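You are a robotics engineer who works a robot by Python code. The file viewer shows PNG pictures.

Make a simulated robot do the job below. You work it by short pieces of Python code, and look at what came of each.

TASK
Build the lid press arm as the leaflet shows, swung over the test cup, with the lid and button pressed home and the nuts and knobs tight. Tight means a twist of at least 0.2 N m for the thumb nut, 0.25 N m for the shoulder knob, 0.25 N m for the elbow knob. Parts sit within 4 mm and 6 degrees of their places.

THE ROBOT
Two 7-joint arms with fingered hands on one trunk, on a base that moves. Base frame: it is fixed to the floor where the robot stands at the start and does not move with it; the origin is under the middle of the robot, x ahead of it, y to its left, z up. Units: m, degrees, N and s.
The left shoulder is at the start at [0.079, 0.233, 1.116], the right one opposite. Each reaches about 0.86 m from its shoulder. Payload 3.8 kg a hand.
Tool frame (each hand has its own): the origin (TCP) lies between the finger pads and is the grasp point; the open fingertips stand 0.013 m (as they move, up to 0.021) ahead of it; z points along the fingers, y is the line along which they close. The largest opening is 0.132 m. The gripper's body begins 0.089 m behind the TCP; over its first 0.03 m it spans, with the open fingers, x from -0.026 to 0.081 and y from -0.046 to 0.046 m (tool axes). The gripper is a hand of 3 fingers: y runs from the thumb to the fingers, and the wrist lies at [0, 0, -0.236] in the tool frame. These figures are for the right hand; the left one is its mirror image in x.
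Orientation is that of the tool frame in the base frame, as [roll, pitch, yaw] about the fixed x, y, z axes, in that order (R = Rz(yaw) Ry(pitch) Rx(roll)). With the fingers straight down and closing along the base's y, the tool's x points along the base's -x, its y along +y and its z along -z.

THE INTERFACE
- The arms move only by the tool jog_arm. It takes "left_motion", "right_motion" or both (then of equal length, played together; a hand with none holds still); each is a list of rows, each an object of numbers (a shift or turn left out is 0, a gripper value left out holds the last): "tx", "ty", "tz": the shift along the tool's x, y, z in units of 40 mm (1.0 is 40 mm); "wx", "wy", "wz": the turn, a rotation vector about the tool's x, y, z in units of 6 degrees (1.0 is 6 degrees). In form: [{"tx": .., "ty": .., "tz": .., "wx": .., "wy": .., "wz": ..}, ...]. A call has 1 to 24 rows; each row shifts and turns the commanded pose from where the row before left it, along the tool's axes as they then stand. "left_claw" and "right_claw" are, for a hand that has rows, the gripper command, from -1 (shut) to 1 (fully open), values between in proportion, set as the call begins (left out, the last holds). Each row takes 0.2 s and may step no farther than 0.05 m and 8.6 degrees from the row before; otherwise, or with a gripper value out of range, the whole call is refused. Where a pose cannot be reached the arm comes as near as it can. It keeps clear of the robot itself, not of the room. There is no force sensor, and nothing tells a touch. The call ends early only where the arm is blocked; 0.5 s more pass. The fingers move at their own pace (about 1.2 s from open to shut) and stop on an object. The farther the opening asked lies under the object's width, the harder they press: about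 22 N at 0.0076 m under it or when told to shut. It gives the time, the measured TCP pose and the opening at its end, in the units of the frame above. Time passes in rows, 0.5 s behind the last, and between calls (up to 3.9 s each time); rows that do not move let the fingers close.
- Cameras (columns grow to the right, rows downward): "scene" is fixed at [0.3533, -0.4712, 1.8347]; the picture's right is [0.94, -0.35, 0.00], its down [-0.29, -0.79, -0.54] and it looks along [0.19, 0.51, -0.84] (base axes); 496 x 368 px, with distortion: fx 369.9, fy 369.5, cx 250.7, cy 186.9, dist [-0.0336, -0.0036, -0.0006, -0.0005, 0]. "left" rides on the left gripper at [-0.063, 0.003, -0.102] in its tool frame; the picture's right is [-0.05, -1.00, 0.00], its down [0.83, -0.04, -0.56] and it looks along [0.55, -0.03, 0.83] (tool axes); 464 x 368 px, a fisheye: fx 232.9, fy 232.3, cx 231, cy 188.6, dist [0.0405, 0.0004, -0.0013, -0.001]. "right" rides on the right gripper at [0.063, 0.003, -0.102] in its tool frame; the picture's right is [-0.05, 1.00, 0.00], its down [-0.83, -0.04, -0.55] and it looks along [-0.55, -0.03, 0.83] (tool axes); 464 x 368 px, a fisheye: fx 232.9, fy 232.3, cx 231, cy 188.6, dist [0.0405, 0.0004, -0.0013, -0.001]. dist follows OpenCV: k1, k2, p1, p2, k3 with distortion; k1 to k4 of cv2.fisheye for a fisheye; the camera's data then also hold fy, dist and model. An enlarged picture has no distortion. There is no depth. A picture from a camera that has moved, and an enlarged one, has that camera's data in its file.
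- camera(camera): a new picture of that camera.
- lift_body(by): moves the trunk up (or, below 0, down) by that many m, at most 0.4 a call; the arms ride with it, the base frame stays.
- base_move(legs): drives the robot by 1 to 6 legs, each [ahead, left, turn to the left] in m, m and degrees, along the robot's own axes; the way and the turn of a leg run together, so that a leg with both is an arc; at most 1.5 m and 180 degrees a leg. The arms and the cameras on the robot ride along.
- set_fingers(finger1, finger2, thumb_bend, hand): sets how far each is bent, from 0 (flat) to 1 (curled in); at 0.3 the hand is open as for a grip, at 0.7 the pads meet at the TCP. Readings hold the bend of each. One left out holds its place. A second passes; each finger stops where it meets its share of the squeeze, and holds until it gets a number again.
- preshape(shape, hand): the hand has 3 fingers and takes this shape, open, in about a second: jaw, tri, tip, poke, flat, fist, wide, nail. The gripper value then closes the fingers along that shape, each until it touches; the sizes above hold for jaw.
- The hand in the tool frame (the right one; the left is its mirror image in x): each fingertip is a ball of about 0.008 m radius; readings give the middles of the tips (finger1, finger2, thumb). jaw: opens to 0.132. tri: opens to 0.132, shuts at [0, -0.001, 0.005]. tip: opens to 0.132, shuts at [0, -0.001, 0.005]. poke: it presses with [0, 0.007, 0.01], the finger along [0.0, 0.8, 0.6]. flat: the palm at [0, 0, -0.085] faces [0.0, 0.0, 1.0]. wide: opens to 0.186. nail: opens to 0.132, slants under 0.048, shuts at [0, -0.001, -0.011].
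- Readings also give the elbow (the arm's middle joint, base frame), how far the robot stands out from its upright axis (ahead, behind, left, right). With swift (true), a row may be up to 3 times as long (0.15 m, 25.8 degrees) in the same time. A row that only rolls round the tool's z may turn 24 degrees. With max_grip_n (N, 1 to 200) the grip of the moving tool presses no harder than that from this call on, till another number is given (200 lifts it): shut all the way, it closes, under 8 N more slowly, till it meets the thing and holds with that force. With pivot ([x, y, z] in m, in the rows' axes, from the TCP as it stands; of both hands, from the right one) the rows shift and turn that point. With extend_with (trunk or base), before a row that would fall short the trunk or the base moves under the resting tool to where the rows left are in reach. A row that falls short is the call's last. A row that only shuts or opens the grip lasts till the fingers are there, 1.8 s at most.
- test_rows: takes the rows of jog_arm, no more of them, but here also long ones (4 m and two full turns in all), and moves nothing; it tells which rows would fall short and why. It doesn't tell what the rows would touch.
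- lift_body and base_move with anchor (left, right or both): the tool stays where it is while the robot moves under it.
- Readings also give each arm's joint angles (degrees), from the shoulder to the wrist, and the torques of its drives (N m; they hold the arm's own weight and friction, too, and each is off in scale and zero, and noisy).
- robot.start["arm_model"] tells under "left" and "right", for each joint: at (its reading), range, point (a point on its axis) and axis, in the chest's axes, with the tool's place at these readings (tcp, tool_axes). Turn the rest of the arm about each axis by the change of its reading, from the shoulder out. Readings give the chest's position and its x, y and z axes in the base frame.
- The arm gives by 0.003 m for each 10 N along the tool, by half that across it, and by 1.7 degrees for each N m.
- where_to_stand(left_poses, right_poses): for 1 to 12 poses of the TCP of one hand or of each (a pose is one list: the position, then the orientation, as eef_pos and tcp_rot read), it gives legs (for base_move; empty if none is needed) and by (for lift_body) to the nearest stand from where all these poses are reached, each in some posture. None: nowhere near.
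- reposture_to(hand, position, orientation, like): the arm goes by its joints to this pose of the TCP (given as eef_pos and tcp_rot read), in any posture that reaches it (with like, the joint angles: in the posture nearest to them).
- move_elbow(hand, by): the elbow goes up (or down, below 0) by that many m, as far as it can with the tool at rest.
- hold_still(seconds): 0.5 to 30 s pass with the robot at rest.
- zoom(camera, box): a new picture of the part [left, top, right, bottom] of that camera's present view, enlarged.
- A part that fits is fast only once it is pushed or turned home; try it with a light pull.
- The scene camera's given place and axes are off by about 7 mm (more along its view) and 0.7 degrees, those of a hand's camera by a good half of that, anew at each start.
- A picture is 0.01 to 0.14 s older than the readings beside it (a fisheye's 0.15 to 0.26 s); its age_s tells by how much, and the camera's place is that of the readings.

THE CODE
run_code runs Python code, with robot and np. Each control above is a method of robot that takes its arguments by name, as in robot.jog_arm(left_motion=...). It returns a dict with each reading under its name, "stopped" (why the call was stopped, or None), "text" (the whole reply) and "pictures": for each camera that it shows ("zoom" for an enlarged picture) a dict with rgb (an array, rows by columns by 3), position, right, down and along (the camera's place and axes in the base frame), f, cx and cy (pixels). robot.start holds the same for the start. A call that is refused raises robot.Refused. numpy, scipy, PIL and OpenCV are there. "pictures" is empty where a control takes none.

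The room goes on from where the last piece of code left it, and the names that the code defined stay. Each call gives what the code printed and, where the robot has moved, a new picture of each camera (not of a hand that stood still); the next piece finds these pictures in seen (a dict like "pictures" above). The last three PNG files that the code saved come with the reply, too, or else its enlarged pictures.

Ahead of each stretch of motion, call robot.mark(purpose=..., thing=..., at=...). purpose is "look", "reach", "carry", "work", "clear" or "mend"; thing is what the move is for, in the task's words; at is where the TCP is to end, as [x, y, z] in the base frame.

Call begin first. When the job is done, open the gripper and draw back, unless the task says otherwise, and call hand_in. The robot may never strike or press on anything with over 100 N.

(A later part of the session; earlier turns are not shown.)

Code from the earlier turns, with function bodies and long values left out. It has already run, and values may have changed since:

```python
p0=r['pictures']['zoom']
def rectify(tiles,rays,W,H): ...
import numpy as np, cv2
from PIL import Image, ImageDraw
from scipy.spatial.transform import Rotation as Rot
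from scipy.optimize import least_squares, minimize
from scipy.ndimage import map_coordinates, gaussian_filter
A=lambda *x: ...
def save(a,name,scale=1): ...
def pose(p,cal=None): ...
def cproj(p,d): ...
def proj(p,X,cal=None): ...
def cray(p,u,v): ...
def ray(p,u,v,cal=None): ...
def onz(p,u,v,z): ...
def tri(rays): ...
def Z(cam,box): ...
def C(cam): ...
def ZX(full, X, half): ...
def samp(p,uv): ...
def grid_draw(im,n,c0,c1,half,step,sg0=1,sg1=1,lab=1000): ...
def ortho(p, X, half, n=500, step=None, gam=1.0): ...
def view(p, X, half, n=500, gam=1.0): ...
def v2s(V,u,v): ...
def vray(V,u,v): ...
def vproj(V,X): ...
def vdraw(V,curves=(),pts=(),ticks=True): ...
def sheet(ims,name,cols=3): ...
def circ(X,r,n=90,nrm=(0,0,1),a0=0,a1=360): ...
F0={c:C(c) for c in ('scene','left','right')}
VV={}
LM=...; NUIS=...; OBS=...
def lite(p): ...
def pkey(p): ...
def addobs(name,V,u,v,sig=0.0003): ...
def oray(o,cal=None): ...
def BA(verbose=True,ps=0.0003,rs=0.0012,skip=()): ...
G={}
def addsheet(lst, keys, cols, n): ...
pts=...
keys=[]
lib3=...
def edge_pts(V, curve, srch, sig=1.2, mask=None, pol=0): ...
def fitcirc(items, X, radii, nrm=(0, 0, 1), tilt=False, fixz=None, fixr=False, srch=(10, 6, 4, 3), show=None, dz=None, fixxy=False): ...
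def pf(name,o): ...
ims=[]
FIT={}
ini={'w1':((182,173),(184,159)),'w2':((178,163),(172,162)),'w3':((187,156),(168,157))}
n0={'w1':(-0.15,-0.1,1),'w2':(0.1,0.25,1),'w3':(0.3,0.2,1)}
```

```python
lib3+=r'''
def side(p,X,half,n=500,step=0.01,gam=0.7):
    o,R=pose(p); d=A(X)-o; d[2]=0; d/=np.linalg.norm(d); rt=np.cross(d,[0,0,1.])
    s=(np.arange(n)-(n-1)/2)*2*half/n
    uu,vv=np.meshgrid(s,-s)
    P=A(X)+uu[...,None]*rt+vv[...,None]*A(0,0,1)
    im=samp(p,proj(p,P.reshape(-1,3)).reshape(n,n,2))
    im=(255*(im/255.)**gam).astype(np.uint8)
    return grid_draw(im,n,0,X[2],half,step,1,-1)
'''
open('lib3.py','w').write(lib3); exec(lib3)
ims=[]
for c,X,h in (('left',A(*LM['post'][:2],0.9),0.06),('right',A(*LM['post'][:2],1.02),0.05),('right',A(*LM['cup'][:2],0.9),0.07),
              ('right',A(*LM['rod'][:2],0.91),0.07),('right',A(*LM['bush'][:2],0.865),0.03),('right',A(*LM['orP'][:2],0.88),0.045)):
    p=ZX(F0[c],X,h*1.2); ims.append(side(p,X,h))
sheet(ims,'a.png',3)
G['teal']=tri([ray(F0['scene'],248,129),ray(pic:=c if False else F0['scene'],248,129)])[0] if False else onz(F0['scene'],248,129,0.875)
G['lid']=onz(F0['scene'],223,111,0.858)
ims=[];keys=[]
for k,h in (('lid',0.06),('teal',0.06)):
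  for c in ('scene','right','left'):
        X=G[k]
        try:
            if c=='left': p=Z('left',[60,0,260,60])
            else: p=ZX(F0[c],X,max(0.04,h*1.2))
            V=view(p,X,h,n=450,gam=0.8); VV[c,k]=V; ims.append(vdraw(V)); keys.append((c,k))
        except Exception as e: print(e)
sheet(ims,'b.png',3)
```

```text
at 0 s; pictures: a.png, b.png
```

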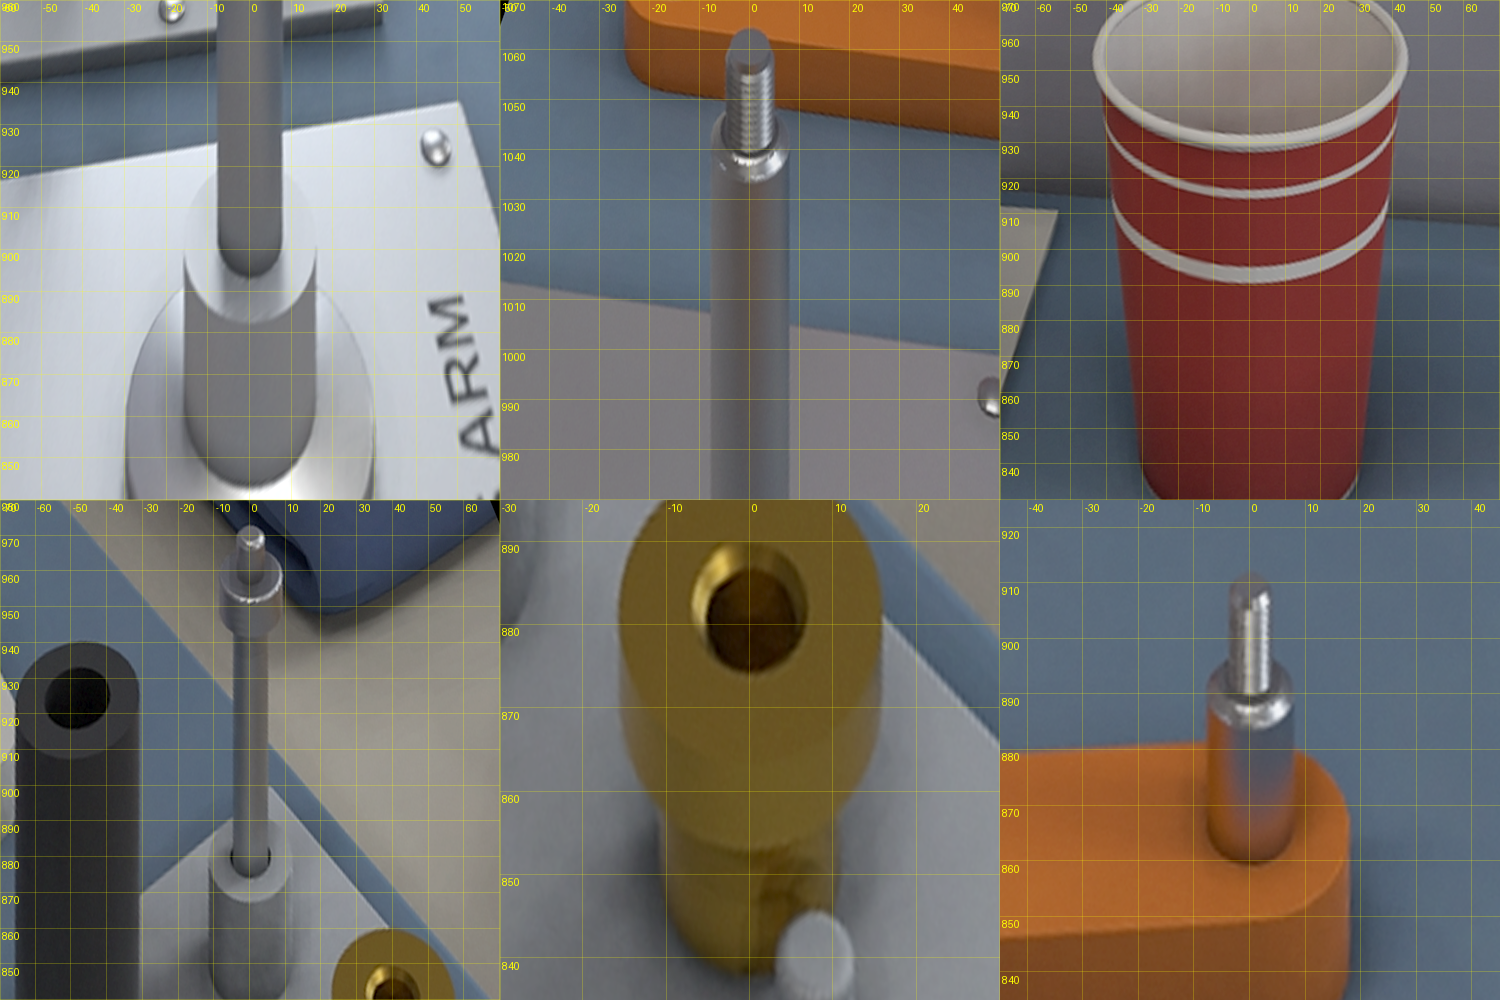

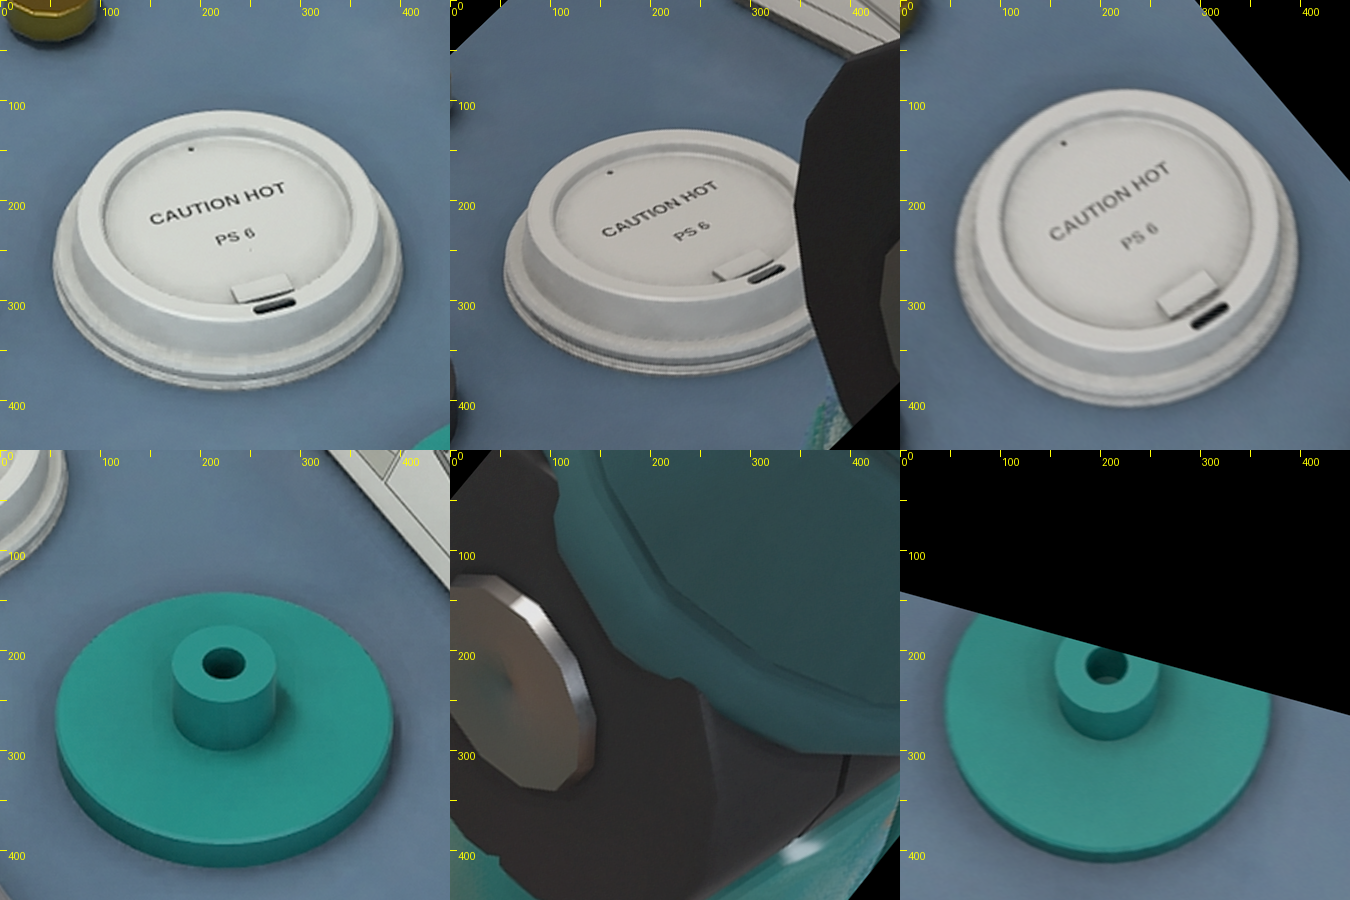

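```python
addsheet([('lid_dot',191,149),('lid_dot',610,172.5),('lid_dot',1063.5,143.5),('teal',224,662.5),('teal',1106.5,666)],keys,3,450)
BA(0); print(LM['lid_dot'],LM['teal'])
ims=[]
X,e=tri([vray(VV['scene','lid'],228,215),vray(VV['left','lid'],229,221)])
FIT['lid']=fitcirc([(VV[c,'lid'],0,0,360) for c in ('scene','left','right')],X,[0.04],show=ims); pf('lid',FIT['lid'])
FIT['teal']=fitcirc([(VV[c,'teal'],i,0,360) for c in ('scene','left') for i in (0,1)],LM['teal'],[0.014,0.0058],show=ims); pf('teal',FIT['teal'])
o=fitcirc([(VV[c,'teal'],0,0,360) for c in ('scene','left')],LM['teal']-A(0,0,0.02),[0.045],show=ims); pf('teal disc',o)
o=fitcirc([(VV['scene','lid'],0,160,330),(VV['left','lid'],0,160,330)],A(*FIT['lid']['X'][:2],0.844),[0.046],fixxy=True); pf('lid bottom',o)
o=fitcirc([(VV['scene','teal'],0,180,310)],A(*FIT['teal']['X'][:2],0.843),[0.045],fixxy=True,fixr=True); pf('teal bottom',o)
o=fitcirc([(VV['right','pad'],0,180,310)],A(*FIT['pad']['X'][:2],0.843),[0.0288],fixxy=True,fixr=True); pf('pad bottom',o)
print(tri([vray(VV['scene','red'],180,168),vray(VV['right','red'],177,160)]))
down=[180,0,180]
def wts(**k):
    r=robot.where_to_stand(**k); print(r['text'])
wts(right_poses=[[0.888,-0.191,0.852,*down]])
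wts(right_poses=[[0.897,0,0.852,*down]])
wts(right_poses=[[0.888,-0.191,0.852,*down],[0.897,0,0.852,*down],[0.875,0.124,0.94,*down],[0.462,0.16,0.94,*down],[0.5,0.01,1.1,*down],[0.448,0.234,1.15,*down]],left_poses=[[0.577,0.588,0.85,*down],[0.362,0.48,0.86,*down],[0.434,0.308,0.94,*down]])
wts(right_poses=[[0.571,-0.117,0.91,*down],[0.434,0.308,1.02,*down],[0.434,0.308,0.92,*down]])
```

```text
[0.5986 0.5117 0.8583] [0.6537 0.3586 0.8732]
lid X [0.6013 0.4824 0.8611] d mm [80.] n [0. 0. 1.] tilt 0.0 med 0.44
teal X [0.6538 0.359  0.8727] d mm [27.75 11.39] n [0. 0. 1.] tilt 0.0 med 0.25
teal disc X [0.6537 0.3589 0.8518] d mm [91.27] n [0. 0. 1.] tilt 0.0 med 0.25
lid bottom X [0.6013 0.4824 0.8428] d mm [94.] n [0. 0. 1.] tilt 0.0 med 0.25
teal bottom X [0.6538 0.359  0.8408] d mm [90.] n [0. 0. 1.] tilt 0.0 med 0.26
pad bottom X [0.4949 0.4746 0.8422] d mm [57.6] n [0. 0. 1.] tilt 0.0 med 0.50
(array([ 0.6934, -0.1704,  0.8629]), [0.14, 0.14])
legs: [[0.225, 0.0, 0.0], [0.0, 0.0, 30.0]]
by: 0.0
legs: [[0.225, 0.075, 0.0], [0.0, 0.0, 30.0]]
by: 0.0
legs: [[0.225, 0.075, 0.0], [0.0, 0.0, 30.0]]
by: 0.0
legs: [[0.075, 0.15, 0.0]]
by: 0.0
at 0 s; pictures: scene
```

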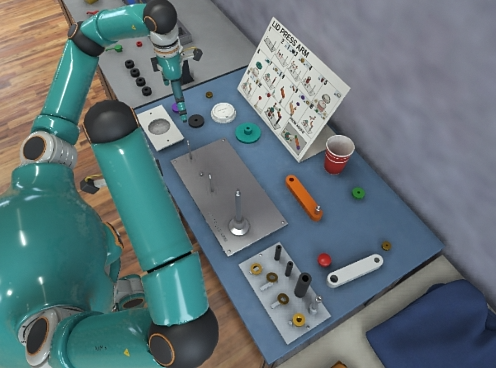

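```python
a=Z("left",[200,110,420,330]); 
b=Z("right",[130,0,400,170]); 
sheet([cv2.resize(a['rgb'],None,fx=1.6,fy=1.6),cv2.resize(b['rgb'],None,fx=1.6,fy=1.6)],'a.png',2)
S=F0['scene']
for n,uv in dict(nr=(270,365),fr=(444,249),nl_part=(133,111),edge=(205,252)).items(): print(n,onz(S,*uv,0.842))
Lf=F0['left']
for uv in [(110,160),(250,141),(420,127)]: print('edge',onz(Lf,*uv,0.842))
for uv in [(262,142),(297,138)]: print('toe',onz(Lf,*uv,0.02))
Rr=F0['right']
for uv in [(120,157),(464,93),(199,296)]: print('edge',onz(Rr,*uv,0.842))
for uv in [(222,29),(262,28)]: print('toe',onz(Rr,*uv,0.02))
for uv in [(196,17),(378,187),(254,362),(110,189)][2:]:
    p0['cam']='scene'; print('leaflet bottom',onz(p0,*uv,0.842))
```

```text
nr [ 0.451  -0.3708  0.842 ]
fr [ 1.0511 -0.2566  0.842 ]
nl_part [0.2865 0.6093 0.842 ]
edge [ 0.3839 -0.0265  0.842 ]
edge [0.2803 0.5301 0.842 ]
edge [0.3289 0.2443 0.842 ]
edge [ 0.4038 -0.1353  0.842 ]
toe [0.0031 0.0778 0.02  ]
toe [ 0.0432 -0.1229  0.02  ]
edge [ 0.4412 -0.3604  0.842 ]
edge [0.2664 0.5749 0.842 ]
edge [ 1.0566 -0.2469  0.842 ]
toe [ 0.104  -0.1095  0.02  ]
toe [0.1054 0.097  0.02  ]
leaflet bottom [0.7723 0.1833 0.842 ]
leaflet bottom [0.6925 0.5952 0.842 ]
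at 0 s; pictures: a.png
```

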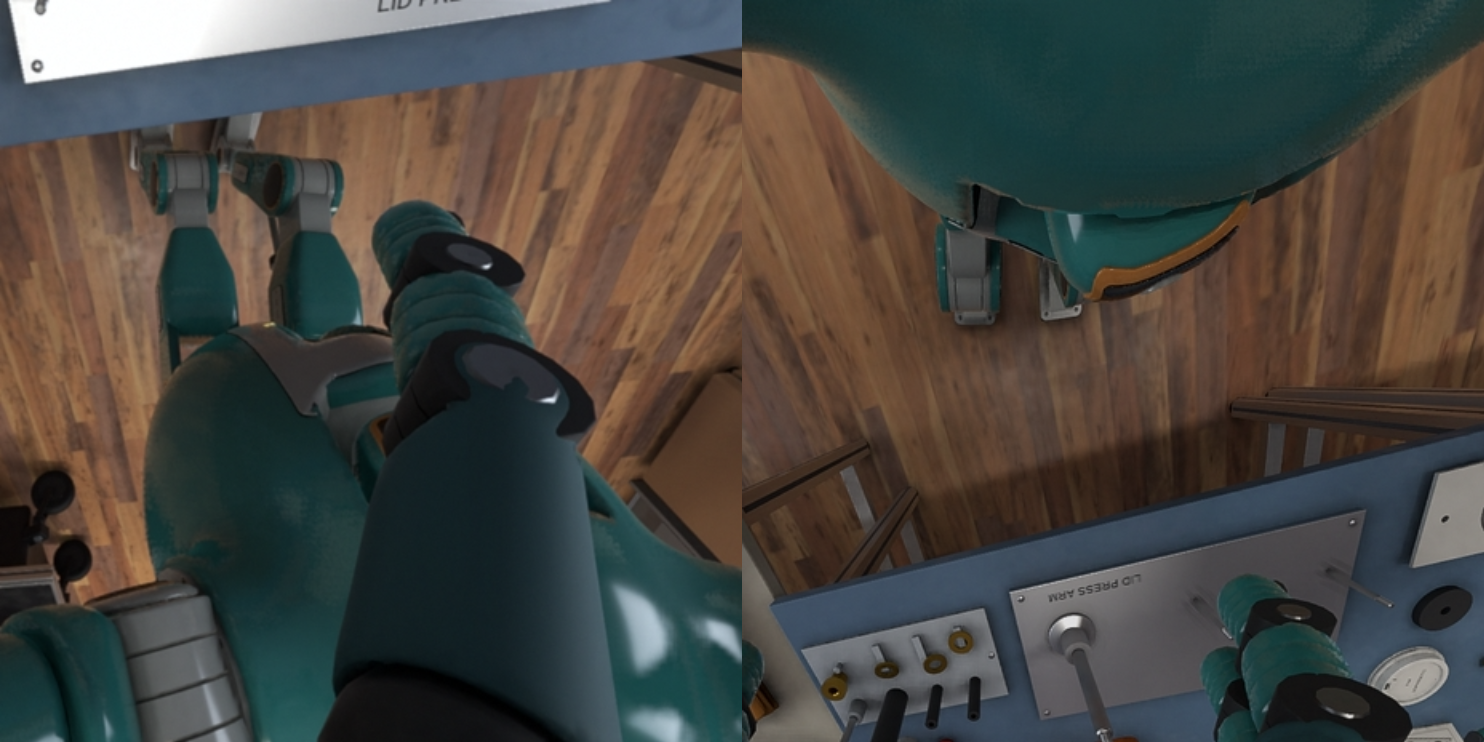

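```python
lib4=r'''
AM=robot.start['arm_model']
def fk(h,q,allp=False):
    m=AM[h]; R=np.eye(3); t=np.zeros(3); P=[];AX=[]
    for i in range(7):
        p=A(m['point'][i]); a=A(m['axis'][i]); a/=np.linalg.norm(a)
        P.append(R@p+t); AX.append(R@a)
        Ri=Rot.from_rotvec(a*np.radians(q[i]-m['at'][i])).as_matrix()
        t=t+R@(p-Ri@p); R=R@Ri
    T=R@A(m['tcp'])+t; RT=R@A(m['tool_axes']).T
    return (T,RT,A(P),A(AX)) if allp else (T,RT)
def rpy(e): return Rot.from_euler('xyz',e,degrees=True).as_matrix()
def torpy(R): return Rot.from_matrix(R).as_euler('xyz',degrees=True)
def Rz(a): return Rot.from_euler('z',a,degrees=True).as_matrix()
def DOWN(yaw): return rpy([180,0,yaw])
def chest_of(r): 
    R=A(r['chest axes']).T; U,_,Vt=np.linalg.svd(R); return A(r['chest position']),U@Vt
def ik(h,X,R,chest,q0,it=60,keep=0.0):
    c,Rc=chest; Xc=Rc.T@(A(X)-c); Rt=Rc.T@R; q=A(q0).copy(); rg=A(AM[h]['range'])
    for k in range(it):
        T,RT,P,AX=fk(h,q,True)
        e=np.r_[Xc-T,0.2*Rot.from_matrix(Rt@RT.T).as_rotvec()]
        if np.linalg.norm(e)<2e-4: break
        J=np.vstack([np.cross(AX,T-P).T,0.2*AX.T]); w=np.ones(7)
        for _ in range(3):
            Jw=J*w; dq=np.degrees(Jw.T@np.linalg.solve(Jw@Jw.T+1e-4*np.eye(6),e))
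            hit=((q<=rg[:,0]+1e-6)&(dq<0))|((q>=rg[:,1]-1e-6)&(dq>0))
            if not hit.any(): break
            w[hit]=0
        dq*=min(1,20/np.abs(dq).max()); q=np.clip(q+dq,rg[:,0],rg[:,1])
    return q,np.linalg.norm(e),c+Rc@P[3]
'''
open('lib4.py','w').write(lib4); exec(lib4)
ST=robot.start
ch0=chest_of(ST)
for h in ('left','right'):
    T,RT=fk(h,ST[h+'_joint angles']); print(ch0[0]+ch0[1]@T,torpy(ch0[1]@RT))
TH=np.degrees(np.arctan2(*( (LM['s_fl']-LM['s_nl']+LM['s_fr']-LM['s_nr'])[1::-1]))); print('table heading',TH)
def UV(X): return (Rz(-TH)@A(X))
def XY(u,v,z=0): return Rz(TH)@A(u,v,z)
for k in FIT: print(k,UV(FIT[k]['X']))
for k in ('stL','stR','peg','post','orP','rod','plate_hL','plate_hR'): print(k,UV(LM[k]))
def chest_at(u,v,hd):
    R=Rz(TH+hd); return XY(u,v)+R@ch0[0],R@ch0[1]
keyR={'sp1':(.539,-.223,.915),'stL':(.484,.221,1.03),'stL0':(.484,.221,.92),'stR':(.484,.069,.94),'nutR':(.835,-.356,.86),'cup':(.883,-.044,.95),'cupH':(.484,.145,1.06),'green':(.88,-.172,.86),
'slvH':(.494,-.084,1.17),'post':(.494,-.084,1.05),'w1':(.469,-.223,.87),'bush':(.488,-.4,.88),'white':(.705,-.365,.865),'elbow':(.575,.03,1.08),'rodH':(.484,.145,1.2)}
keyL={'nutL':(.678,.469,.86),'teal':(.71,.229,.87),'plate':(.447,.404,.87),'stL':(.484,.221,.95),'cupH':(.484,.145,1.03),'post':(.494,-.084,1.07),'hold':(.53,-.03,1.03)}
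rng=np.random.default_rng(0)
def best(h,X,chest):
    b=None
    for yaw in (180,90):
      for k in range(3):
        q0=A(AM[h]['at'])+rng.normal(0,15,7)*(k>0); q0[6]=0
        q,e,el=ik(h,X,DOWN(yaw+TH),chest,np.clip(q0,*A(AM[h]['range']).T))
        rg=A(AM[h]['range']); mg=np.minimum(q-rg[:,0],rg[:,1]-q)[:6].min()
        sc=(-e*1000 if e>5e-4 else mg)
        if b is None or sc>b[0]: b=(sc,q,el)
    return b
for st in [(0.16,0,15),(0.2,0,0),(0.18,0,10),(0.12,0.03,0)]:
    ch=chest_at(*st); print(st)
    print(' R',{k:round(best('right',XY(*x),ch)[0]) for k,x in keyR.items()})
    print(' L',{k:round(best('left',XY(*x),ch)[0]) for k,x in keyL.items()})
```

```text
[0.4255 0.2893 1.1482] [179.9455  -0.0219 179.9961]
[ 0.2927 -0.0841  1.2315] [179.8969  -0.021  179.8815]
table heading 10.912720570233056
w1 [ 0.4692 -0.2234  0.8624]
w2 [ 0.4951 -0.2654  0.8593]
w3 [ 0.4888 -0.3313  0.8597]
sp1 [ 0.5387 -0.2233  0.9252]
sp2 [ 0.5387 -0.278   0.9252]
slv [ 0.5389 -0.3377  0.9597]
bush [ 0.4878 -0.4006  0.8823]
orH [ 0.7209 -0.0267  0.8667]
whB [ 0.6362 -0.3583  0.8664]
whS [ 0.7741 -0.3771  0.8665]
cup [ 0.8826 -0.044   0.9561]
green [ 0.8804 -0.1722  0.8606]
nutR [ 0.8354 -0.3559  0.8562]
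pad [0.5758 0.3723 0.8542]
purple [0.5471 0.4626 0.8601]
nutL [0.6785 0.4685 0.8563]
lid [0.6817 0.3599 0.8611]
teal [0.7099 0.2287 0.8727]
stL [0.4842 0.2208 0.9492]
stR [0.4841 0.0694 0.9495]
peg [0.4844 0.1452 0.8622]
post [ 0.4942 -0.0842  1.0604]
orP [ 0.719  -0.1657  0.909 ]
rod [ 0.539  -0.3954  0.9702]
plate_hL [0.4456 0.4803 0.8605]
plate_hR [0.4482 0.329  0.8603]
(0.16, 0, 15)
 R {'sp1': 0, 'stL': 26, 'stL0': 34, 'stR': 19, 'nutR': 38, 'cup': 21, 'cupH': 26, 'green': 39, 'slvH': 12, 'post': 8, 'w1': -26, 'bush': 7, 'white': 41, 'elbow': 25, 'rodH': 12}
 L {'nutL': 34, 'teal': 36, 'plate': 13, 'stL': 14, 'cupH': 23, 'post': 24, 'hold': 24}
(0.2, 0, 0)
 R {'sp1': 4, 'stL': 24, 'stL0': 27, 'stR': 26, 'nutR': 31, 'cup': -12, 'cupH': 25, 'green': 29, 'slvH': 16, 'post': 13, 'w1': -12, 'bush': 5, 'white': 38, 'elbow': 24, 'rodH': 10}
 L {'nutL': 40, 'teal': 32, 'plate': -2, 'stL': -15, 'cupH': 5, 'post': 23, 'hold': 29}
(0.18, 0, 10)
 R {'sp1': 0, 'stL': 27, 'stL0': 36, 'stR': 20, 'nutR': 37, 'cup': 23, 'cupH': 25, 'green': 35, 'slvH': 12, 'post': 9, 'w1': -43, 'bush': 6, 'white': 41, 'elbow': 24, 'rodH': 9}
 L {'nutL': 38, 'teal': 33, 'plate': 7, 'stL': 6, 'cupH': 15, 'post': 23, 'hold': 29}
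(0.12, 0.03, 0)
 R {'sp1': 20, 'stL': 24, 'stL0': 34, 'stR': 33, 'nutR': -25, 'cup': -66, 'cupH': 25, 'green': -51, 'slvH': 12, 'post': 24, 'w1': 5, 'bush': 22, 'white': 37, 'elbow': 23, 'rodH': 9}
 L {'nutL': 40, 'teal': 30, 'plate': 7, 'stL': 11, 'cupH': 20, 'post': 18, 'hold': 20}
at 0 s; pictures: none, as the robot has not moved
```

```python
lib5=r'''
from scipy.spatial.transform import Slerp
if 'RD' not in globals(): RD=dict(robot.start); CMD={}; LOG=[]
def cur(h): return A(RD[h+'_eef_pos']),rpy(RD[h+'_tcp_rot'])
def upd(r):
    RD.update({k:v for k,v in r.items() if k!='pictures'}); LOG.append({k:v for k,v in r.items() if k not in('pictures','text')})
    if r.get('stopped'): print('STOPPED:',r['stopped'])
    return r
def sync(h): CMD[h]=cur(h)
def cmd(h):
    if h not in CMD: sync(h)
    return CMD[h]
def st(h):
    X,R=cur(h); Xc,Rc=cmd(h); u=UV(X)
    print(h,'t %.1f'%RD['time_s'],'uvz',u,'rpy',A(RD[h+'_tcp_rot']),'| meas-cmd mm',((X-Xc)*1000).round(1),'deg',np.degrees(Rot.from_matrix(R@Rc.T).as_rotvec()).round(2),'| w',RD[h+'_width'])
    print('   q',RD[h+'_joint angles'],'tau',RD[h+'_joint torques'],'elbow uvz',UV(RD[h+'_elbow']).round(3),'tips',(A(RD[h+'_fingertips'])*1000).round(1).tolist())
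def claw(w): return float(np.clip(w/0.066-1,-1,1))
def path(h,wps,v=0.04,w=7.5,blend=0.04,n=None,ease=True,vend=None):
    # wps: list of (X,R or None); returns poses, one a row, on a path with rounded corners
    X0,R0=cmd(h); Xs=[X0];Rs=[R0]
    for X,R in wps: Xs.append(A(X)); Rs.append(Rs[-1] if R is None else R)
    Xs=A(Xs); m=len(Xs); pts=[];par=[]
    Ls=np.linalg.norm(np.diff(Xs,axis=0),axis=1)+1e-9
    for i in range(m-1):
        a=0 if i==0 else min(blend,Ls[i]/2,Ls[i-1]/2)/Ls[i]; b=1 if i==m-2 else 1-min(blend,Ls[i]/2,Ls[i+1]/2)/Ls[i]
        for t in np.linspace(a,b,60): pts.append(Xs[i]+t*(Xs[i+1]-Xs[i])); par.append(i+t)
        if i<m-2:
            a2=min(blend,Ls[i]/2,Ls[i+1]/2)/Ls[i+1]; P0=pts[-1];P1=Xs[i+1];P2=Xs[i+1]+a2*(Xs[i+2]-Xs[i+1])
            for t in np.linspace(0,1,30)[1:-1]: pts.append((1-t)**2*P0+2*t*(1-t)*P1+t*t*P2); par.append(i+b+t*(1+a2-b))
    pts=A(pts);par=np.clip(A(par),0,m-1); sl=Slerp(np.arange(m),Rot.from_matrix(A(Rs))); rr=sl(par)
    dth=np.degrees((rr[:-1].inv()*rr[1:]).magnitude()); dx=np.linalg.norm(np.diff(pts,axis=0),axis=1)
    s=np.r_[0,np.cumsum(np.maximum(dx/v,dth/w)+1e-9)]; S=s[-1]
    N=n or max(2,int(np.ceil(S+(2 if ease else 0))))
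    k=np.arange(N)+0.5; pr=np.minimum(1,np.minimum(k,N-k)/2.0) if ease else np.ones(N)
    ss=np.cumsum(pr)/pr.sum()*S
    return [(A([np.interp(x,s,pts[:,j]) for j in range(3)]),sl(float(np.clip(np.interp(x,s,par),0,m-1))).as_matrix()) for x in ss]
def torows(P0,poses):
    X,R=P0; rows=[]
    for Xn,Rn in poses:
        t=R.T@(Xn-X)/0.04; w=np.degrees(Rot.from_matrix(R.T@Rn).as_rotvec())/6
        rows.append(dict(zip(('tx','ty','tz','wx','wy','wz'),[round(float(x),6) for x in np.r_[t,w]]))); X,R=Xn,Rn
    return rows
def play(P,claws={},**kw):
    # P: {hand: poses}
    N=max(len(p) for p in P.values()); P={h:list(p)+[p[-1]]*(N-len(p)) for h,p in P.items()}
    nch=int(np.ceil(N/24)); cuts=np.linspace(0,N,nch+1).round().astype(int)
    for a,b in zip(cuts[:-1],cuts[1:]):
        args=dict(kw)
        for h,p in P.items():
            args[h+'_motion']=torows(cmd(h),p[a:b])
            if h in claws and a==0: args[h+'_claw']=claws[h]
        r=upd(robot.jog_arm(**args))
        for h,p in P.items(): CMD[h]=p[b-1]
        if r.get('stopped'):
            print(r['text'][:600])
            for h in P: sync(h)
            break
    return r
def go(h,wps,width=None,grip=None,**kw):
    ex={k:kw.pop(k) for k in ('max_grip_n',) if k in kw}
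    cl={h:claw(width)} if width is not None else ({h:grip} if grip is not None else {})
    return play({h:path(h,wps,**kw)},cl,**ex)
def grip(h,width,n=None):
    kw={'max_grip_n':n} if n else {}
    return play({h:[cmd(h)]},{h:claw(width)},**kw)
def test(h,poses):
    r=robot.test_rows(**{h+'_motion':torows(cmd(h),poses[:24] if len(poses)<=24 else [poses[i] for i in np.linspace(0,len(poses)-1,24).round().astype(int)])}); print(r['text']); return r
def mark(p,t,X): robot.mark(purpose=p,thing=t,at=[float(x) for x in X])
def D(a): return DOWN(TH+a)
'''
open('lib5.py','w').write(lib5); exec(lib5)
T=XY(0.10,0.04)
mark('reach','spacer',XY(.539,-.223,.915))
r=upd(robot.base_move(legs=[[float(T[0]),float(T[1]),float(TH)]]))
print(r['text']); sync('left'); sync('right'); print(UV([*RD['robot x, y, heading'][:2],0]))
```

```text
time_s: 1.8
left_eef_pos: [0.4492, 0.4304, 1.1469]
left_tcp_rot: [180.0, 0.0, -169.3]
left_width: 0.132
left_shape: jaw
left_bend: [0.3, 0.3, 0.3]
left_fingertips: [[-0.0122, 0.0744, 0.0049], [0.0114, 0.0744, 0.0051], [0.0004, -0.0752, 0.0043]]
left_joint angles: [131.4, 86.1, -67.6, 100.7, -61.1, 115.2, -38.0]
left_joint torques: [9.41, -0.53, 5.98, -1.61, -0.02, -0.04, -0.04]
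left_elbow: [0.2342, 0.5845, 1.2428]
right_eef_pos: [0.389, 0.0378, 1.2314]
right_tcp_rot: [180.0, -0.1, -169.2]
right_width: 0.1316
right_shape: jaw
right_bend: [0.3, 0.3, 0.3]
right_fingertips: [[0.0122, 0.0738, 0.0049], [-0.0121, 0.0735, 0.0056], [0.0007, -0.0754, 0.0048]]
right_joint angles: [146.8, 57.2, -55.2, 102.7, 138.3, -115.2, 7.3]
right_joint torques: [14.19, 0.89, 2.36, -4.31, -0.02, 0.06, -0.03]
right_elbow: [0.4484, -0.2128, 1.3211]
trunk travel left (down, up): [-0.4, 0.082]
robot x, y, heading: [0.0844, 0.0665, 10.7]
stands out: [0.513, 0.28, 0.548, 0.415]
chest position: [0.117, 0.0707, 1.1007]
chest axes: [[0.8987, 0.1718, -0.4036], [-0.1877, 0.9822, 0.0003], [0.3964, 0.0755, 0.915]]
[0.0955 0.0493 0.    ]
at 2 s; pictures: scene, right, left
```

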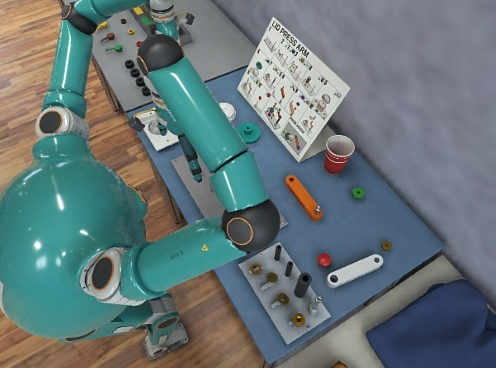

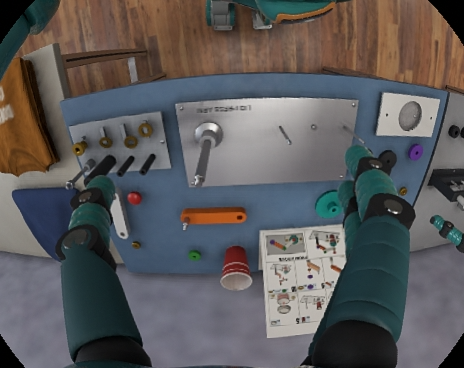

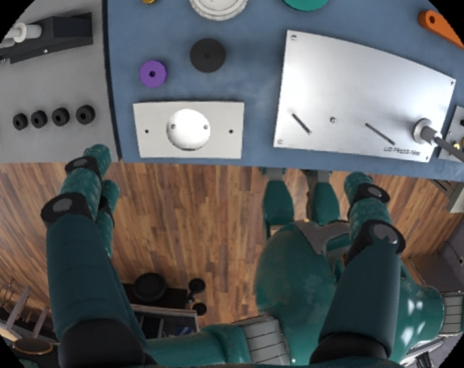

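```python
lib6=r'''
def ell_fit(V,a,b,srch=25,u0=None,v0=None):
    im=gaussian_filter(V['rgb'].astype(float),(1.0,1.0,0)); gy,gx=np.gradient(im,axis=(0,1))
    n=im.shape[0]; c=(n-1)/2; u0=c if u0 is None else u0; v0=c if v0 is None else v0
    t=np.linspace(0,2*np.pi,72,endpoint=False)
    def score(u,v,a,b):
        nx=np.cos(t)/a; ny=np.sin(t)/b; nn=np.hypot(nx,ny); nx/=nn; ny/=nn
        U=np.asarray(u)[...,None]+a*np.cos(t); W=np.asarray(v)[...,None]+b*np.sin(t)
        g=sum((map_coordinates(gx[...,k],[W,U],order=1)*nx+map_coordinates(gy[...,k],[W,U],order=1)*ny)**2 for k in range(3))**.5
        return np.sqrt(g+0.3).mean(-1)
    uu,vv=np.meshgrid(np.arange(-srch,srch+1)+u0,np.arange(-srch,srch+1)+v0)
    S=score(uu,vv,a,b); j=np.unravel_index(S.argmax(),S.shape)
    s=minimize(lambda x:-score(A([x[0]]),A([x[1]]),x[2],x[3])[0]+0.004*((x[2]-a)**2+(x[3]-b)**2),[uu[j],vv[j],a,b],method='Nelder-Mead',options=dict(xatol=0.02,fatol=1e-4,initial_simplex=A(uu[j],vv[j],a,b)+np.vstack([np.zeros(4),np.eye(4)])))
    return s.x,-s.fun
# landmark shapes: radius, half height (of a dome)
SH=dict(s_nl=(.0044,.0024),s_fl=(.0044,.0024),s_nr=(.0044,.0024),s_fr=(.0044,.0024),t1=(.0044,.0024),t2=(.0044,.0024),
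 plate_hL=(.0034,0),plate_hR=(.0034,0),pad=(.0055,0),purple=(.0053,0),green=(.0042,0),orH=(.008,0),whB=(.0112,0),whS=(.008,0),teal=(.0057,0),
 sp1=(.0034,0),sp2=(.0034,0),slv=(.0083,0),w1=(.0158,0),bush=(.0158,0),post=(.004,0),peg=(.0033,0),stL=(.002,0),stR=(.002,0),nutL=(.0034,0),nutR=(.0034,0),orP=(.003,0))
def inview(full,X,m=12):
    o,R=pose(full); d=(A(X)-o)@R
    if d[2]<0.35*np.linalg.norm(d): return False
    u,v=proj(full,A(X)); H,W=full['rgb'].shape[:2]
    return m<u<W-m and m<v<H-m
def scan(cams,names,srch=0.004,name='a.png',cols=8,n=160):
    global PEND
    PEND=[]; ims=[]
    for c in cams:
        full=C(c)
        for k in names:
            X=LM[k]
            if not inview(full,X): continue
            r,hh=SH[k]; half=r+srch+0.002
            o,_=pose(full); Dd=np.linalg.norm(X-o)
            p=ZX(full,X,max(half*1.5,Dd*0.06)); V=view(p,X,half,n=n,gam=0.7)
            se=abs(X[2]-o[2])/Dd; sc=n/2/half
            x,s=ell_fit(V,r*sc,np.sqrt((r*se)**2+hh*hh*(1-se*se))*sc,int(srch*sc))
            PEND.append((k,V,x))
            I=Image.fromarray(V['rgb']); Dr=ImageDraw.Draw(I)
            for t in np.linspace(0,6.283,40): Dr.point((round(x[0]+x[2]*np.cos(t)),round(x[1]+x[3]*np.sin(t))),fill=(255,0,0))
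            Dr.text((2,2),'%d %s %s'%(len(PEND)-1,c[0],k),fill=(255,255,0)); Dr.text((2,n-12),'%.1f %.1f'%tuple((x[:2]-(n-1)/2)/sc*1000),fill=(255,255,0))
            ims.append(np.array(I))
    sheet(ims,name,cols)
def accept(bad=(),only=None):
    for i,(k,V,x) in enumerate(PEND):
        if i not in bad and (only is None or i in only): addobs(k,V,x[0],x[1],0.0002)
'''
open('lib6.py','w').write(lib6); exec(lib6)
LM['w1']=FIT['w1']['X']
for c in ('scene','right'):
    V=VV[c,'w1']; addobs('w1',V,*vproj(V,LM['w1'])[0])
scan(['left','right'],['s_nl','s_fl','s_nr','s_fr','t1','plate_hL','plate_hR','pad','purple','green','orH','whS','teal','sp1','sp2','w1','bush','post','peg','stL','stR'])
```

```text
at 2 s; pictures: a.png
```

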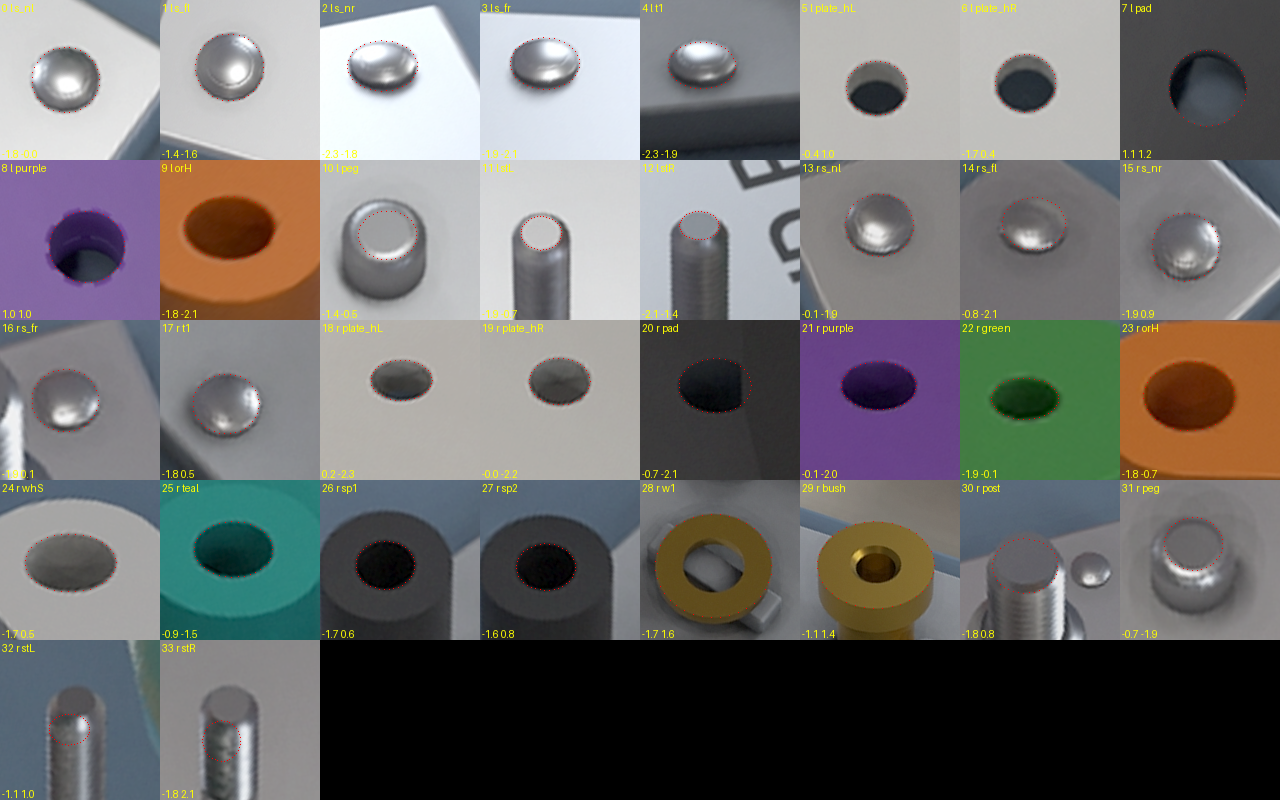

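```python
accept(bad=(20,32,33))
addobs('stL',PEND[32][1],76,61); addobs('stR',PEND[33][1],70,64)
BA(1)
for k,v in NUIS.items(): print(k[:4],(v*A(1000,1000,1000,57.3,57.3,57.3)).round(2))
for k in ('s_nl','s_fl','s_nr','s_fr','stL','stR','peg','post','sp1','sp2','pad'): print(k,UV(LM[k]))
X=LM['sp1']
for yaw in (90,270):
    P=path('right',[(X+A(0,0,0.16),D(yaw)),(X+A(0,0,0.05),None)]); print(len(P)); test('right',P)
```

```text
scene mm [ -1.8307  -1.4288 -10.1841] deg [ 0.3635  0.3427 -0.6924] sd [2.5 2.1 3.6] [0.08 0.1  0.13]
left mm [ 0.6204 -0.803   0.3578] deg [0.22   0.4381 0.2665] sd [1.7 2.  2.2] [0.1  0.1  0.13]
right mm [ 1.2886 -0.6104  1.022 ] deg [0.4328 0.2583 0.1931] sd [1.7 1.8 2.1] [0.09 0.11 0.13]
rms mm 0.11347553993524408 nuis rms [0.1568 0.2463 0.2581 0.072  0.0309 0.0338]
('left', np.float64(0.4886), np.float64(0.2943), np.float64(1.2488)) [ 0.17 -0.25  0.36 -0.09 -0.05  0.05]
('right', np.float64(0.2282), np.float64(-0.081), np.float64(1.3324)) [-0.09  0.29 -0.    0.09 -0.   -0.  ]
('left', np.float64(0.5104), np.float64(0.4458), np.float64(1.2497)) [-0.21  0.2  -0.37  0.04  0.04 -0.05]
('right', np.float64(0.324), np.float64(0.0301), np.float64(1.3328)) [ 0.14 -0.24 -0.01 -0.06  0.01  0.  ]
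s_nl [0.432  0.2387 0.8535]
s_fl [0.6178 0.2385 0.8535]
s_nr [ 0.4317 -0.1366  0.8535]
s_fr [ 0.6173 -0.1368  0.8535]
stL [0.4849 0.2216 0.9487]
stR [0.4847 0.0699 0.9489]
peg [0.485  0.1461 0.8609]
post [ 0.4946 -0.0838  1.059 ]
sp1 [ 0.5393 -0.2236  0.9237]
sp2 [ 0.5392 -0.2785  0.9237]
pad [0.5771 0.3737 0.8529]
18
every row is in reach
right fingertips at the last pose, as now bent (base frame): [[0.642, -0.091, 0.968], [0.647, -0.115, 0.968], [0.498, -0.131, 0.969]]
18
every row is in reach
right fingertips at the last pose, as now bent (base frame): [[0.501, -0.143, 0.967], [0.497, -0.119, 0.967], [0.645, -0.103, 0.969]]
at 2 s; pictures: scene
```

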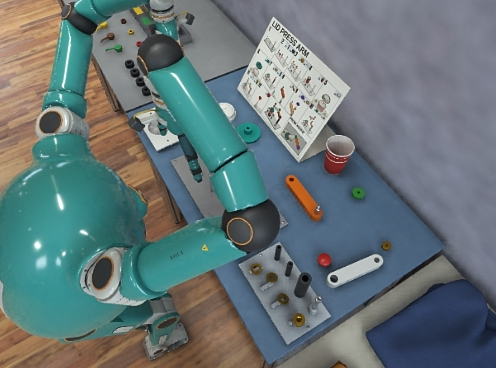

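```python
X=LM['sp1']; Xp=LM['pad']
mark('reach','spacer',X+A(0,0,0.04))
Pr=path('right',[(A(X[0],X[1],1.14),D(180)),(X+A(0,0,0.04),None)],blend=0.08,n=14)
Pl=path('left',[(A(Xp[0],Xp[1],1.02),D(250)),(A(Xp[0],Xp[1],0.94),D(270))],n=17)
test('left',Pl)
r=play({'right':Pr,'left':Pl},{'right':claw(0.034),'left':claw(0.074)})
st('right');st('left');print(RD['chest position'],RD['right_bend'],RD['left_bend'])
```

```text
every row is in reach
left fingertips at the last pose, as now bent (base frame): [[0.421, 0.473, 0.935], [0.425, 0.45, 0.935], [0.569, 0.49, 0.936]]
right t 5.6 uvz [ 0.5395 -0.2221  0.962 ] rpy [ 180.    -0.1 -169.2] | meas-cmd mm [-0.1  1.5 -1.7] deg [-0.02  0.1  -0.11] | w 0.0345
   q [118.9, 88.0, -82.9, 116.9, 106.9, -87.5, -35.6] tau [14.64, 0.74, 3.54, -2.14, 0.02, 0.0, -0.02] elbow uvz [ 0.341 -0.448  1.204] tips [[12.1, 25.1, 5.9], [-12.0, 25.1, 5.1], [0.4, -25.5, 4.0]]
left t 5.6 uvz [0.5759 0.3738 0.9409] rpy [180.    0.2 -78.9] | meas-cmd mm [-1.2 -0.1  0.9] deg [0.2  0.04 0.19] | w 0.0736
   q [117.1, 89.7, -88.0, 107.3, -75.3, 84.9, 42.0] tau [9.25, 3.51, 7.27, -0.68, -0.08, -0.06, -0.1] elbow uvz [0.337 0.551 1.196] tips [[-12.5, 44.8, 5.3], [12.2, 44.5, 5.3], [0.4, -46.0, 4.1]]
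[0.1181, 0.0717, 1.0989] [0.6, 0.6, 0.59] [0.48, 0.48, 0.48]
at 6 s; pictures: scene, right, left
```

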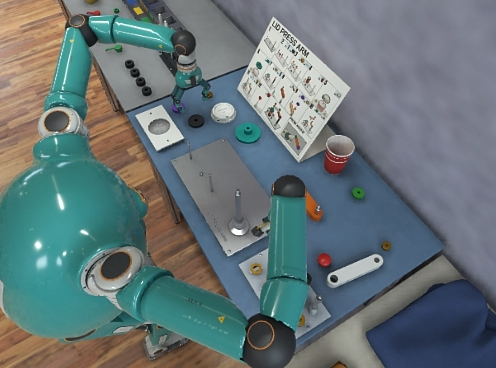

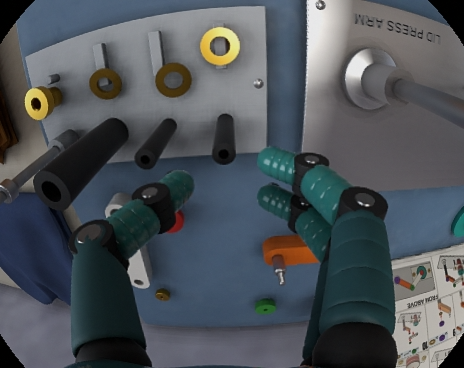

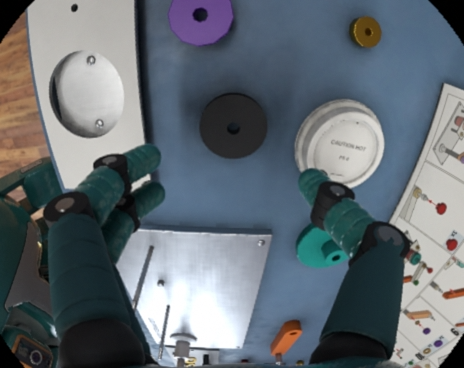

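```python
for c in ('left','right'):
    p=C(c); o=p['position']; X,R=cur(c); print(c,R.T@(o-X), R.T@np.c_[p['right'],p['down'],p['along']])
scan(['left','right'],['s_nl','s_fl','s_nr','s_fr','t1','plate_hL','plate_hR','pad','purple','green','orH','whS','teal','sp1','sp2','slv','w1','bush','peg','stL','nutL'],cols=10,n=140)
S=C('scene')
X,R=cur('left'); p=ZX(S,X+A(0,0,0.04),0.11); save(side(p,X+A(0,0,0.04),0.1,n=600),'b.png')
```

```text
left [-0.0636  0.0017 -0.1015] [[-0.0506  0.8301  0.5552]
 [-0.9987 -0.0437 -0.0257]
 [ 0.003  -0.5558  0.8313]]
right [ 0.0637  0.004  -0.1032] [[-0.0523 -0.8304 -0.5548]
 [ 0.9986 -0.0447 -0.0276]
 [-0.0019 -0.5555  0.8315]]
at 6 s; pictures: a.png, b.png
```

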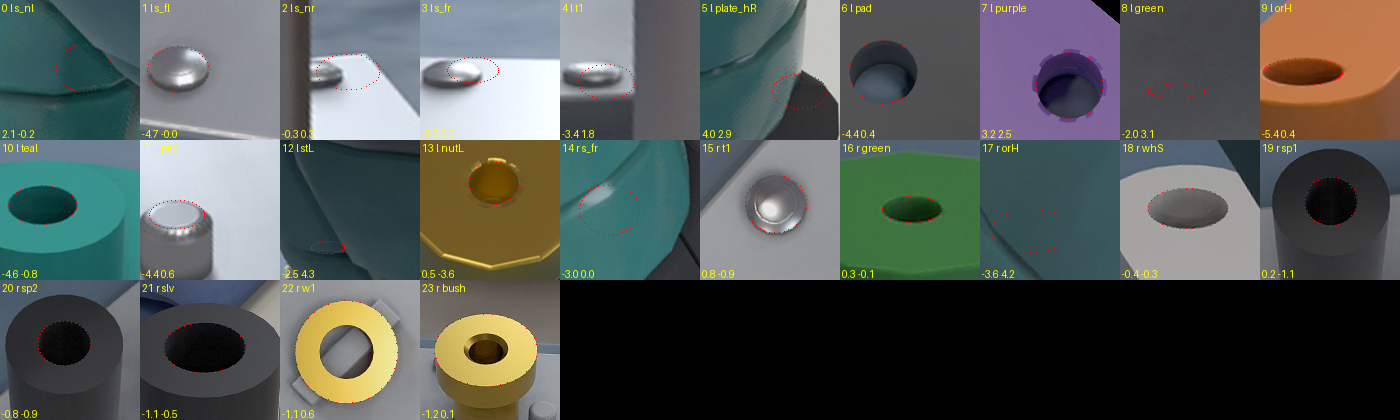

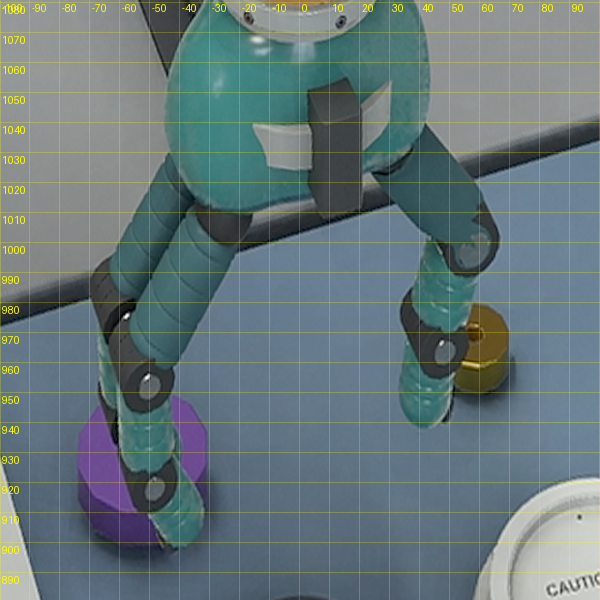

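```python
accept(only=(1,6,7,9,10,11,15,16,18,19,20,21,22,23))
addobs('nutL',PEND[13][1],74.5,44.5,0.0004)
BA(1)
for k,v in NUIS.items(): print(k[0],A(k[1:4]),(v*A(1000,1000,1000,57.3,57.3,57.3)).round(2))
for k in ('s_nl','s_fl','s_nr','s_fr','stL','stR','peg','post','sp1','sp2','pad'): print(k,UV(LM[k]))
r_=robot.camera(camera='right'); print(r_.keys()); print(r_['text'])
for c in ('left','right'):
    for rr in (robot.start,r):
        p=rr['pictures'][c]; X=A(rr[c+'_eef_pos']); R=rpy(rr[c+'_tcp_rot']); print(c,R.T@(p['position']-X), (R.T@np.c_[p['right'],p['down'],p['along']]).ravel())
    print(r['pictures'][c]['position'],C(c)['position'],seen[c]['position'])
```

```text
scene mm [ -0.036   -3.1833 -10.3642] deg [ 0.3731  0.3264 -0.7991] sd [1.8 1.9 2.4] [0.06 0.07 0.08]
left mm [-1.794  -2.746  -0.4819] deg [0.2133 0.5146 0.2386] sd [0.5 1.4 2. ] [0.06 0.08 0.09]
right mm [2.6206 0.4916 2.0989] deg [0.3691 0.3102 0.1145] sd [0.8 1.5 2.1] [0.07 0.08 0.1 ]
rms mm 0.11230799208158043 nuis rms [0.1778 0.1929 0.2594 0.0583 0.0315 0.0471]
left [0.4886 0.2943 1.2488] [ 0.12 -0.25  0.52 -0.06 -0.05  0.08]
right [ 0.2282 -0.081   1.3324] [-0.07  0.26  0.03  0.09  0.01 -0.  ]
left [0.5104 0.4458 1.2497] [-0.13  0.2  -0.34  0.07  0.03 -0.  ]
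right [0.324  0.0301 1.3328] [ 0.34 -0.22  0.04 -0.06  0.01  0.01]
left [0.4809 0.5378 1.0426] [-0.05 -0.01 -0.11 -0.01 -0.04 -0.08]
right [ 0.5087 -0.1239  1.0653] [-0.18  0.02 -0.07  0.   -0.02 -0.  ]
s_nl [0.434  0.2405 0.8526]
s_fl [0.6202 0.2408 0.8526]
s_nr [ 0.4344 -0.1355  0.8526]
s_fr [ 0.6204 -0.1354  0.8526]
stL [0.487  0.2236 0.9479]
stR [0.4871 0.0715 0.948 ]
peg [0.4872 0.1479 0.8602]
post [ 0.4972 -0.0823  1.0584]
sp1 [ 0.5424 -0.2225  0.9228]
sp2 [ 0.5424 -0.2775  0.9229]
pad [0.5791 0.376  0.8521]
dict_keys(['stopped', 'text', 'taken', 'pictures'])
taken
left [-0.063   0.0055 -0.1024] [-0.0513  0.8308  0.5542 -0.9986 -0.0418 -0.0299 -0.0015 -0.5551  0.8318]
Traceback (most recent call last):
  File "code22", line 10, in <module>
    p=rr['pictures'][c]; X=A(rr[c+'_eef_pos']); R=rpy(rr[c+'_tcp_rot']); print(c,R.T@(p['position']-X), (R.T@np.c_[p['right'],p['down'],p['along']]).ravel())
      ~~~~~~~~~~~~~~^^^
KeyError: 'left'
at 6 s; pictures: none, as the robot has not moved
```

```python
print(r['pictures'].keys())
for c in ('left','right'):
    for p,rr in ((robot.start['pictures'][c],robot.start),(F0[c],robot.start),([o for o in OBS if o['p']['cam']==c and abs(o['p']['position'][2]-F0[c]['position'][2])<0.002][-1]['p'],LOG[0]),(C(c),RD)):
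        X=A(rr[c+'_eef_pos']); R=rpy(rr[c+'_tcp_rot']); print(c,R.T@(p['position']-X), (R.T@np.c_[p['right'],p['down'],p['along']]).ravel())
    ch=chest_of(RD); T,RT=fk(c,RD[c+'_joint angles']); print('fk',ch[0]+ch[1]@T,cur(c)[0],cmd(c)[0])
print(r['text'])
```

```text
dict_keys([])
left [-0.063   0.0055 -0.1024] [-0.0513  0.8308  0.5542 -0.9986 -0.0418 -0.0299 -0.0015 -0.5551  0.8318]
left [-0.063   0.0055 -0.1024] [-0.0513  0.8308  0.5542 -0.9986 -0.0418 -0.0299 -0.0015 -0.5551  0.8318]
left [-0.063   0.0038 -0.1028] [-0.0544  0.8307  0.554  -0.9985 -0.0444 -0.0314 -0.0014 -0.5548  0.832 ]
left [-0.0636  0.0017 -0.1015] [-0.0506  0.8301  0.5552 -0.9987 -0.0437 -0.0257  0.003  -0.5558  0.8313]
fk [0.4947 0.4756 0.9392] [0.4947 0.4761 0.9409] [0.4959 0.4762 0.94  ]
right [ 0.0639  0.003  -0.1016] [-0.0507 -0.8306 -0.5545  0.9987 -0.0416 -0.0289  0.0009 -0.5554  0.8317]
right [ 0.0639  0.003  -0.1016] [-0.0507 -0.8306 -0.5545  0.9987 -0.0416 -0.0289  0.0009 -0.5554  0.8317]
right [ 0.0655  0.0046 -0.1013] [-0.0528 -0.83   -0.5553  0.9986 -0.0452 -0.0276 -0.0022 -0.5559  0.8312]
right [ 0.0637  0.004  -0.1032] [-0.0523 -0.8304 -0.5548  0.9986 -0.0447 -0.0276 -0.0019 -0.5555  0.8315]
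fk [ 0.5708 -0.1161  0.9615] [ 0.5718 -0.1159  0.962 ] [ 0.5719 -0.1174  0.9637]
time_s: 5.6
left_eef_pos: [0.4947, 0.4761, 0.9409]
left_tcp_rot: [180.0, 0.2, -78.9]
left_width: 0.0736
left_shape: jaw
left_bend: [0.48, 0.48, 0.48]
left_fingertips: [[-0.0125, 0.0448, 0.0053], [0.0122, 0.0445, 0.0053], [0.0004, -0.046, 0.0041]]
left_joint angles: [117.1, 89.7, -88.0, 107.3, -75.3, 84.9, 42.0]
left_joint torques: [9.25, 3.51, 7.27, -0.68, -0.08, -0.06, -0.1]
left_elbow: [0.2266, 0.6051, 1.1963]
right_eef_pos: [0.5718, -0.1159, 0.962]
right_tcp_rot: [180.0, -0.1, -169.2]
right_width: 0.0345
right_shape: jaw
right_bend: [0.6, 0.6, 0.59]
right_fingertips: [[0.0121, 0.0251, 0.0059], [-0.012, 0.0251, 0.0051], [0.0004, -0.0255, 0.004]]
right_joint angles: [118.9, 88.0, -82.9, 116.9, 106.9, -87.5, -35.6]
right_joint torques: [14.64, 0.74, 3.54, -2.14, 0.02, 0.0, -0.02]
right_elbow: [0.42, -0.3748, 1.2037]
left joints allow a turn about the tool's z of: [210.0, -130.0]
right joints allow a turn about the tool's z of: [210.0, -130.0]
trunk travel left (down, up): [-0.4, 0.082]
robot x, y, heading: [0.0846, 0.0667, 10.7]
stands out: [0.555, 0.28, 0.578, 0.569]
chest position: [0.1181, 0.0717, 1.0989]
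chest axes: [[0.8977, 0.1716, -0.4058], [-0.1878, 0.9822, 0.0], [0.3986, 0.0762, 0.914]]
at 6 s; pictures: none, as the robot has not moved
```

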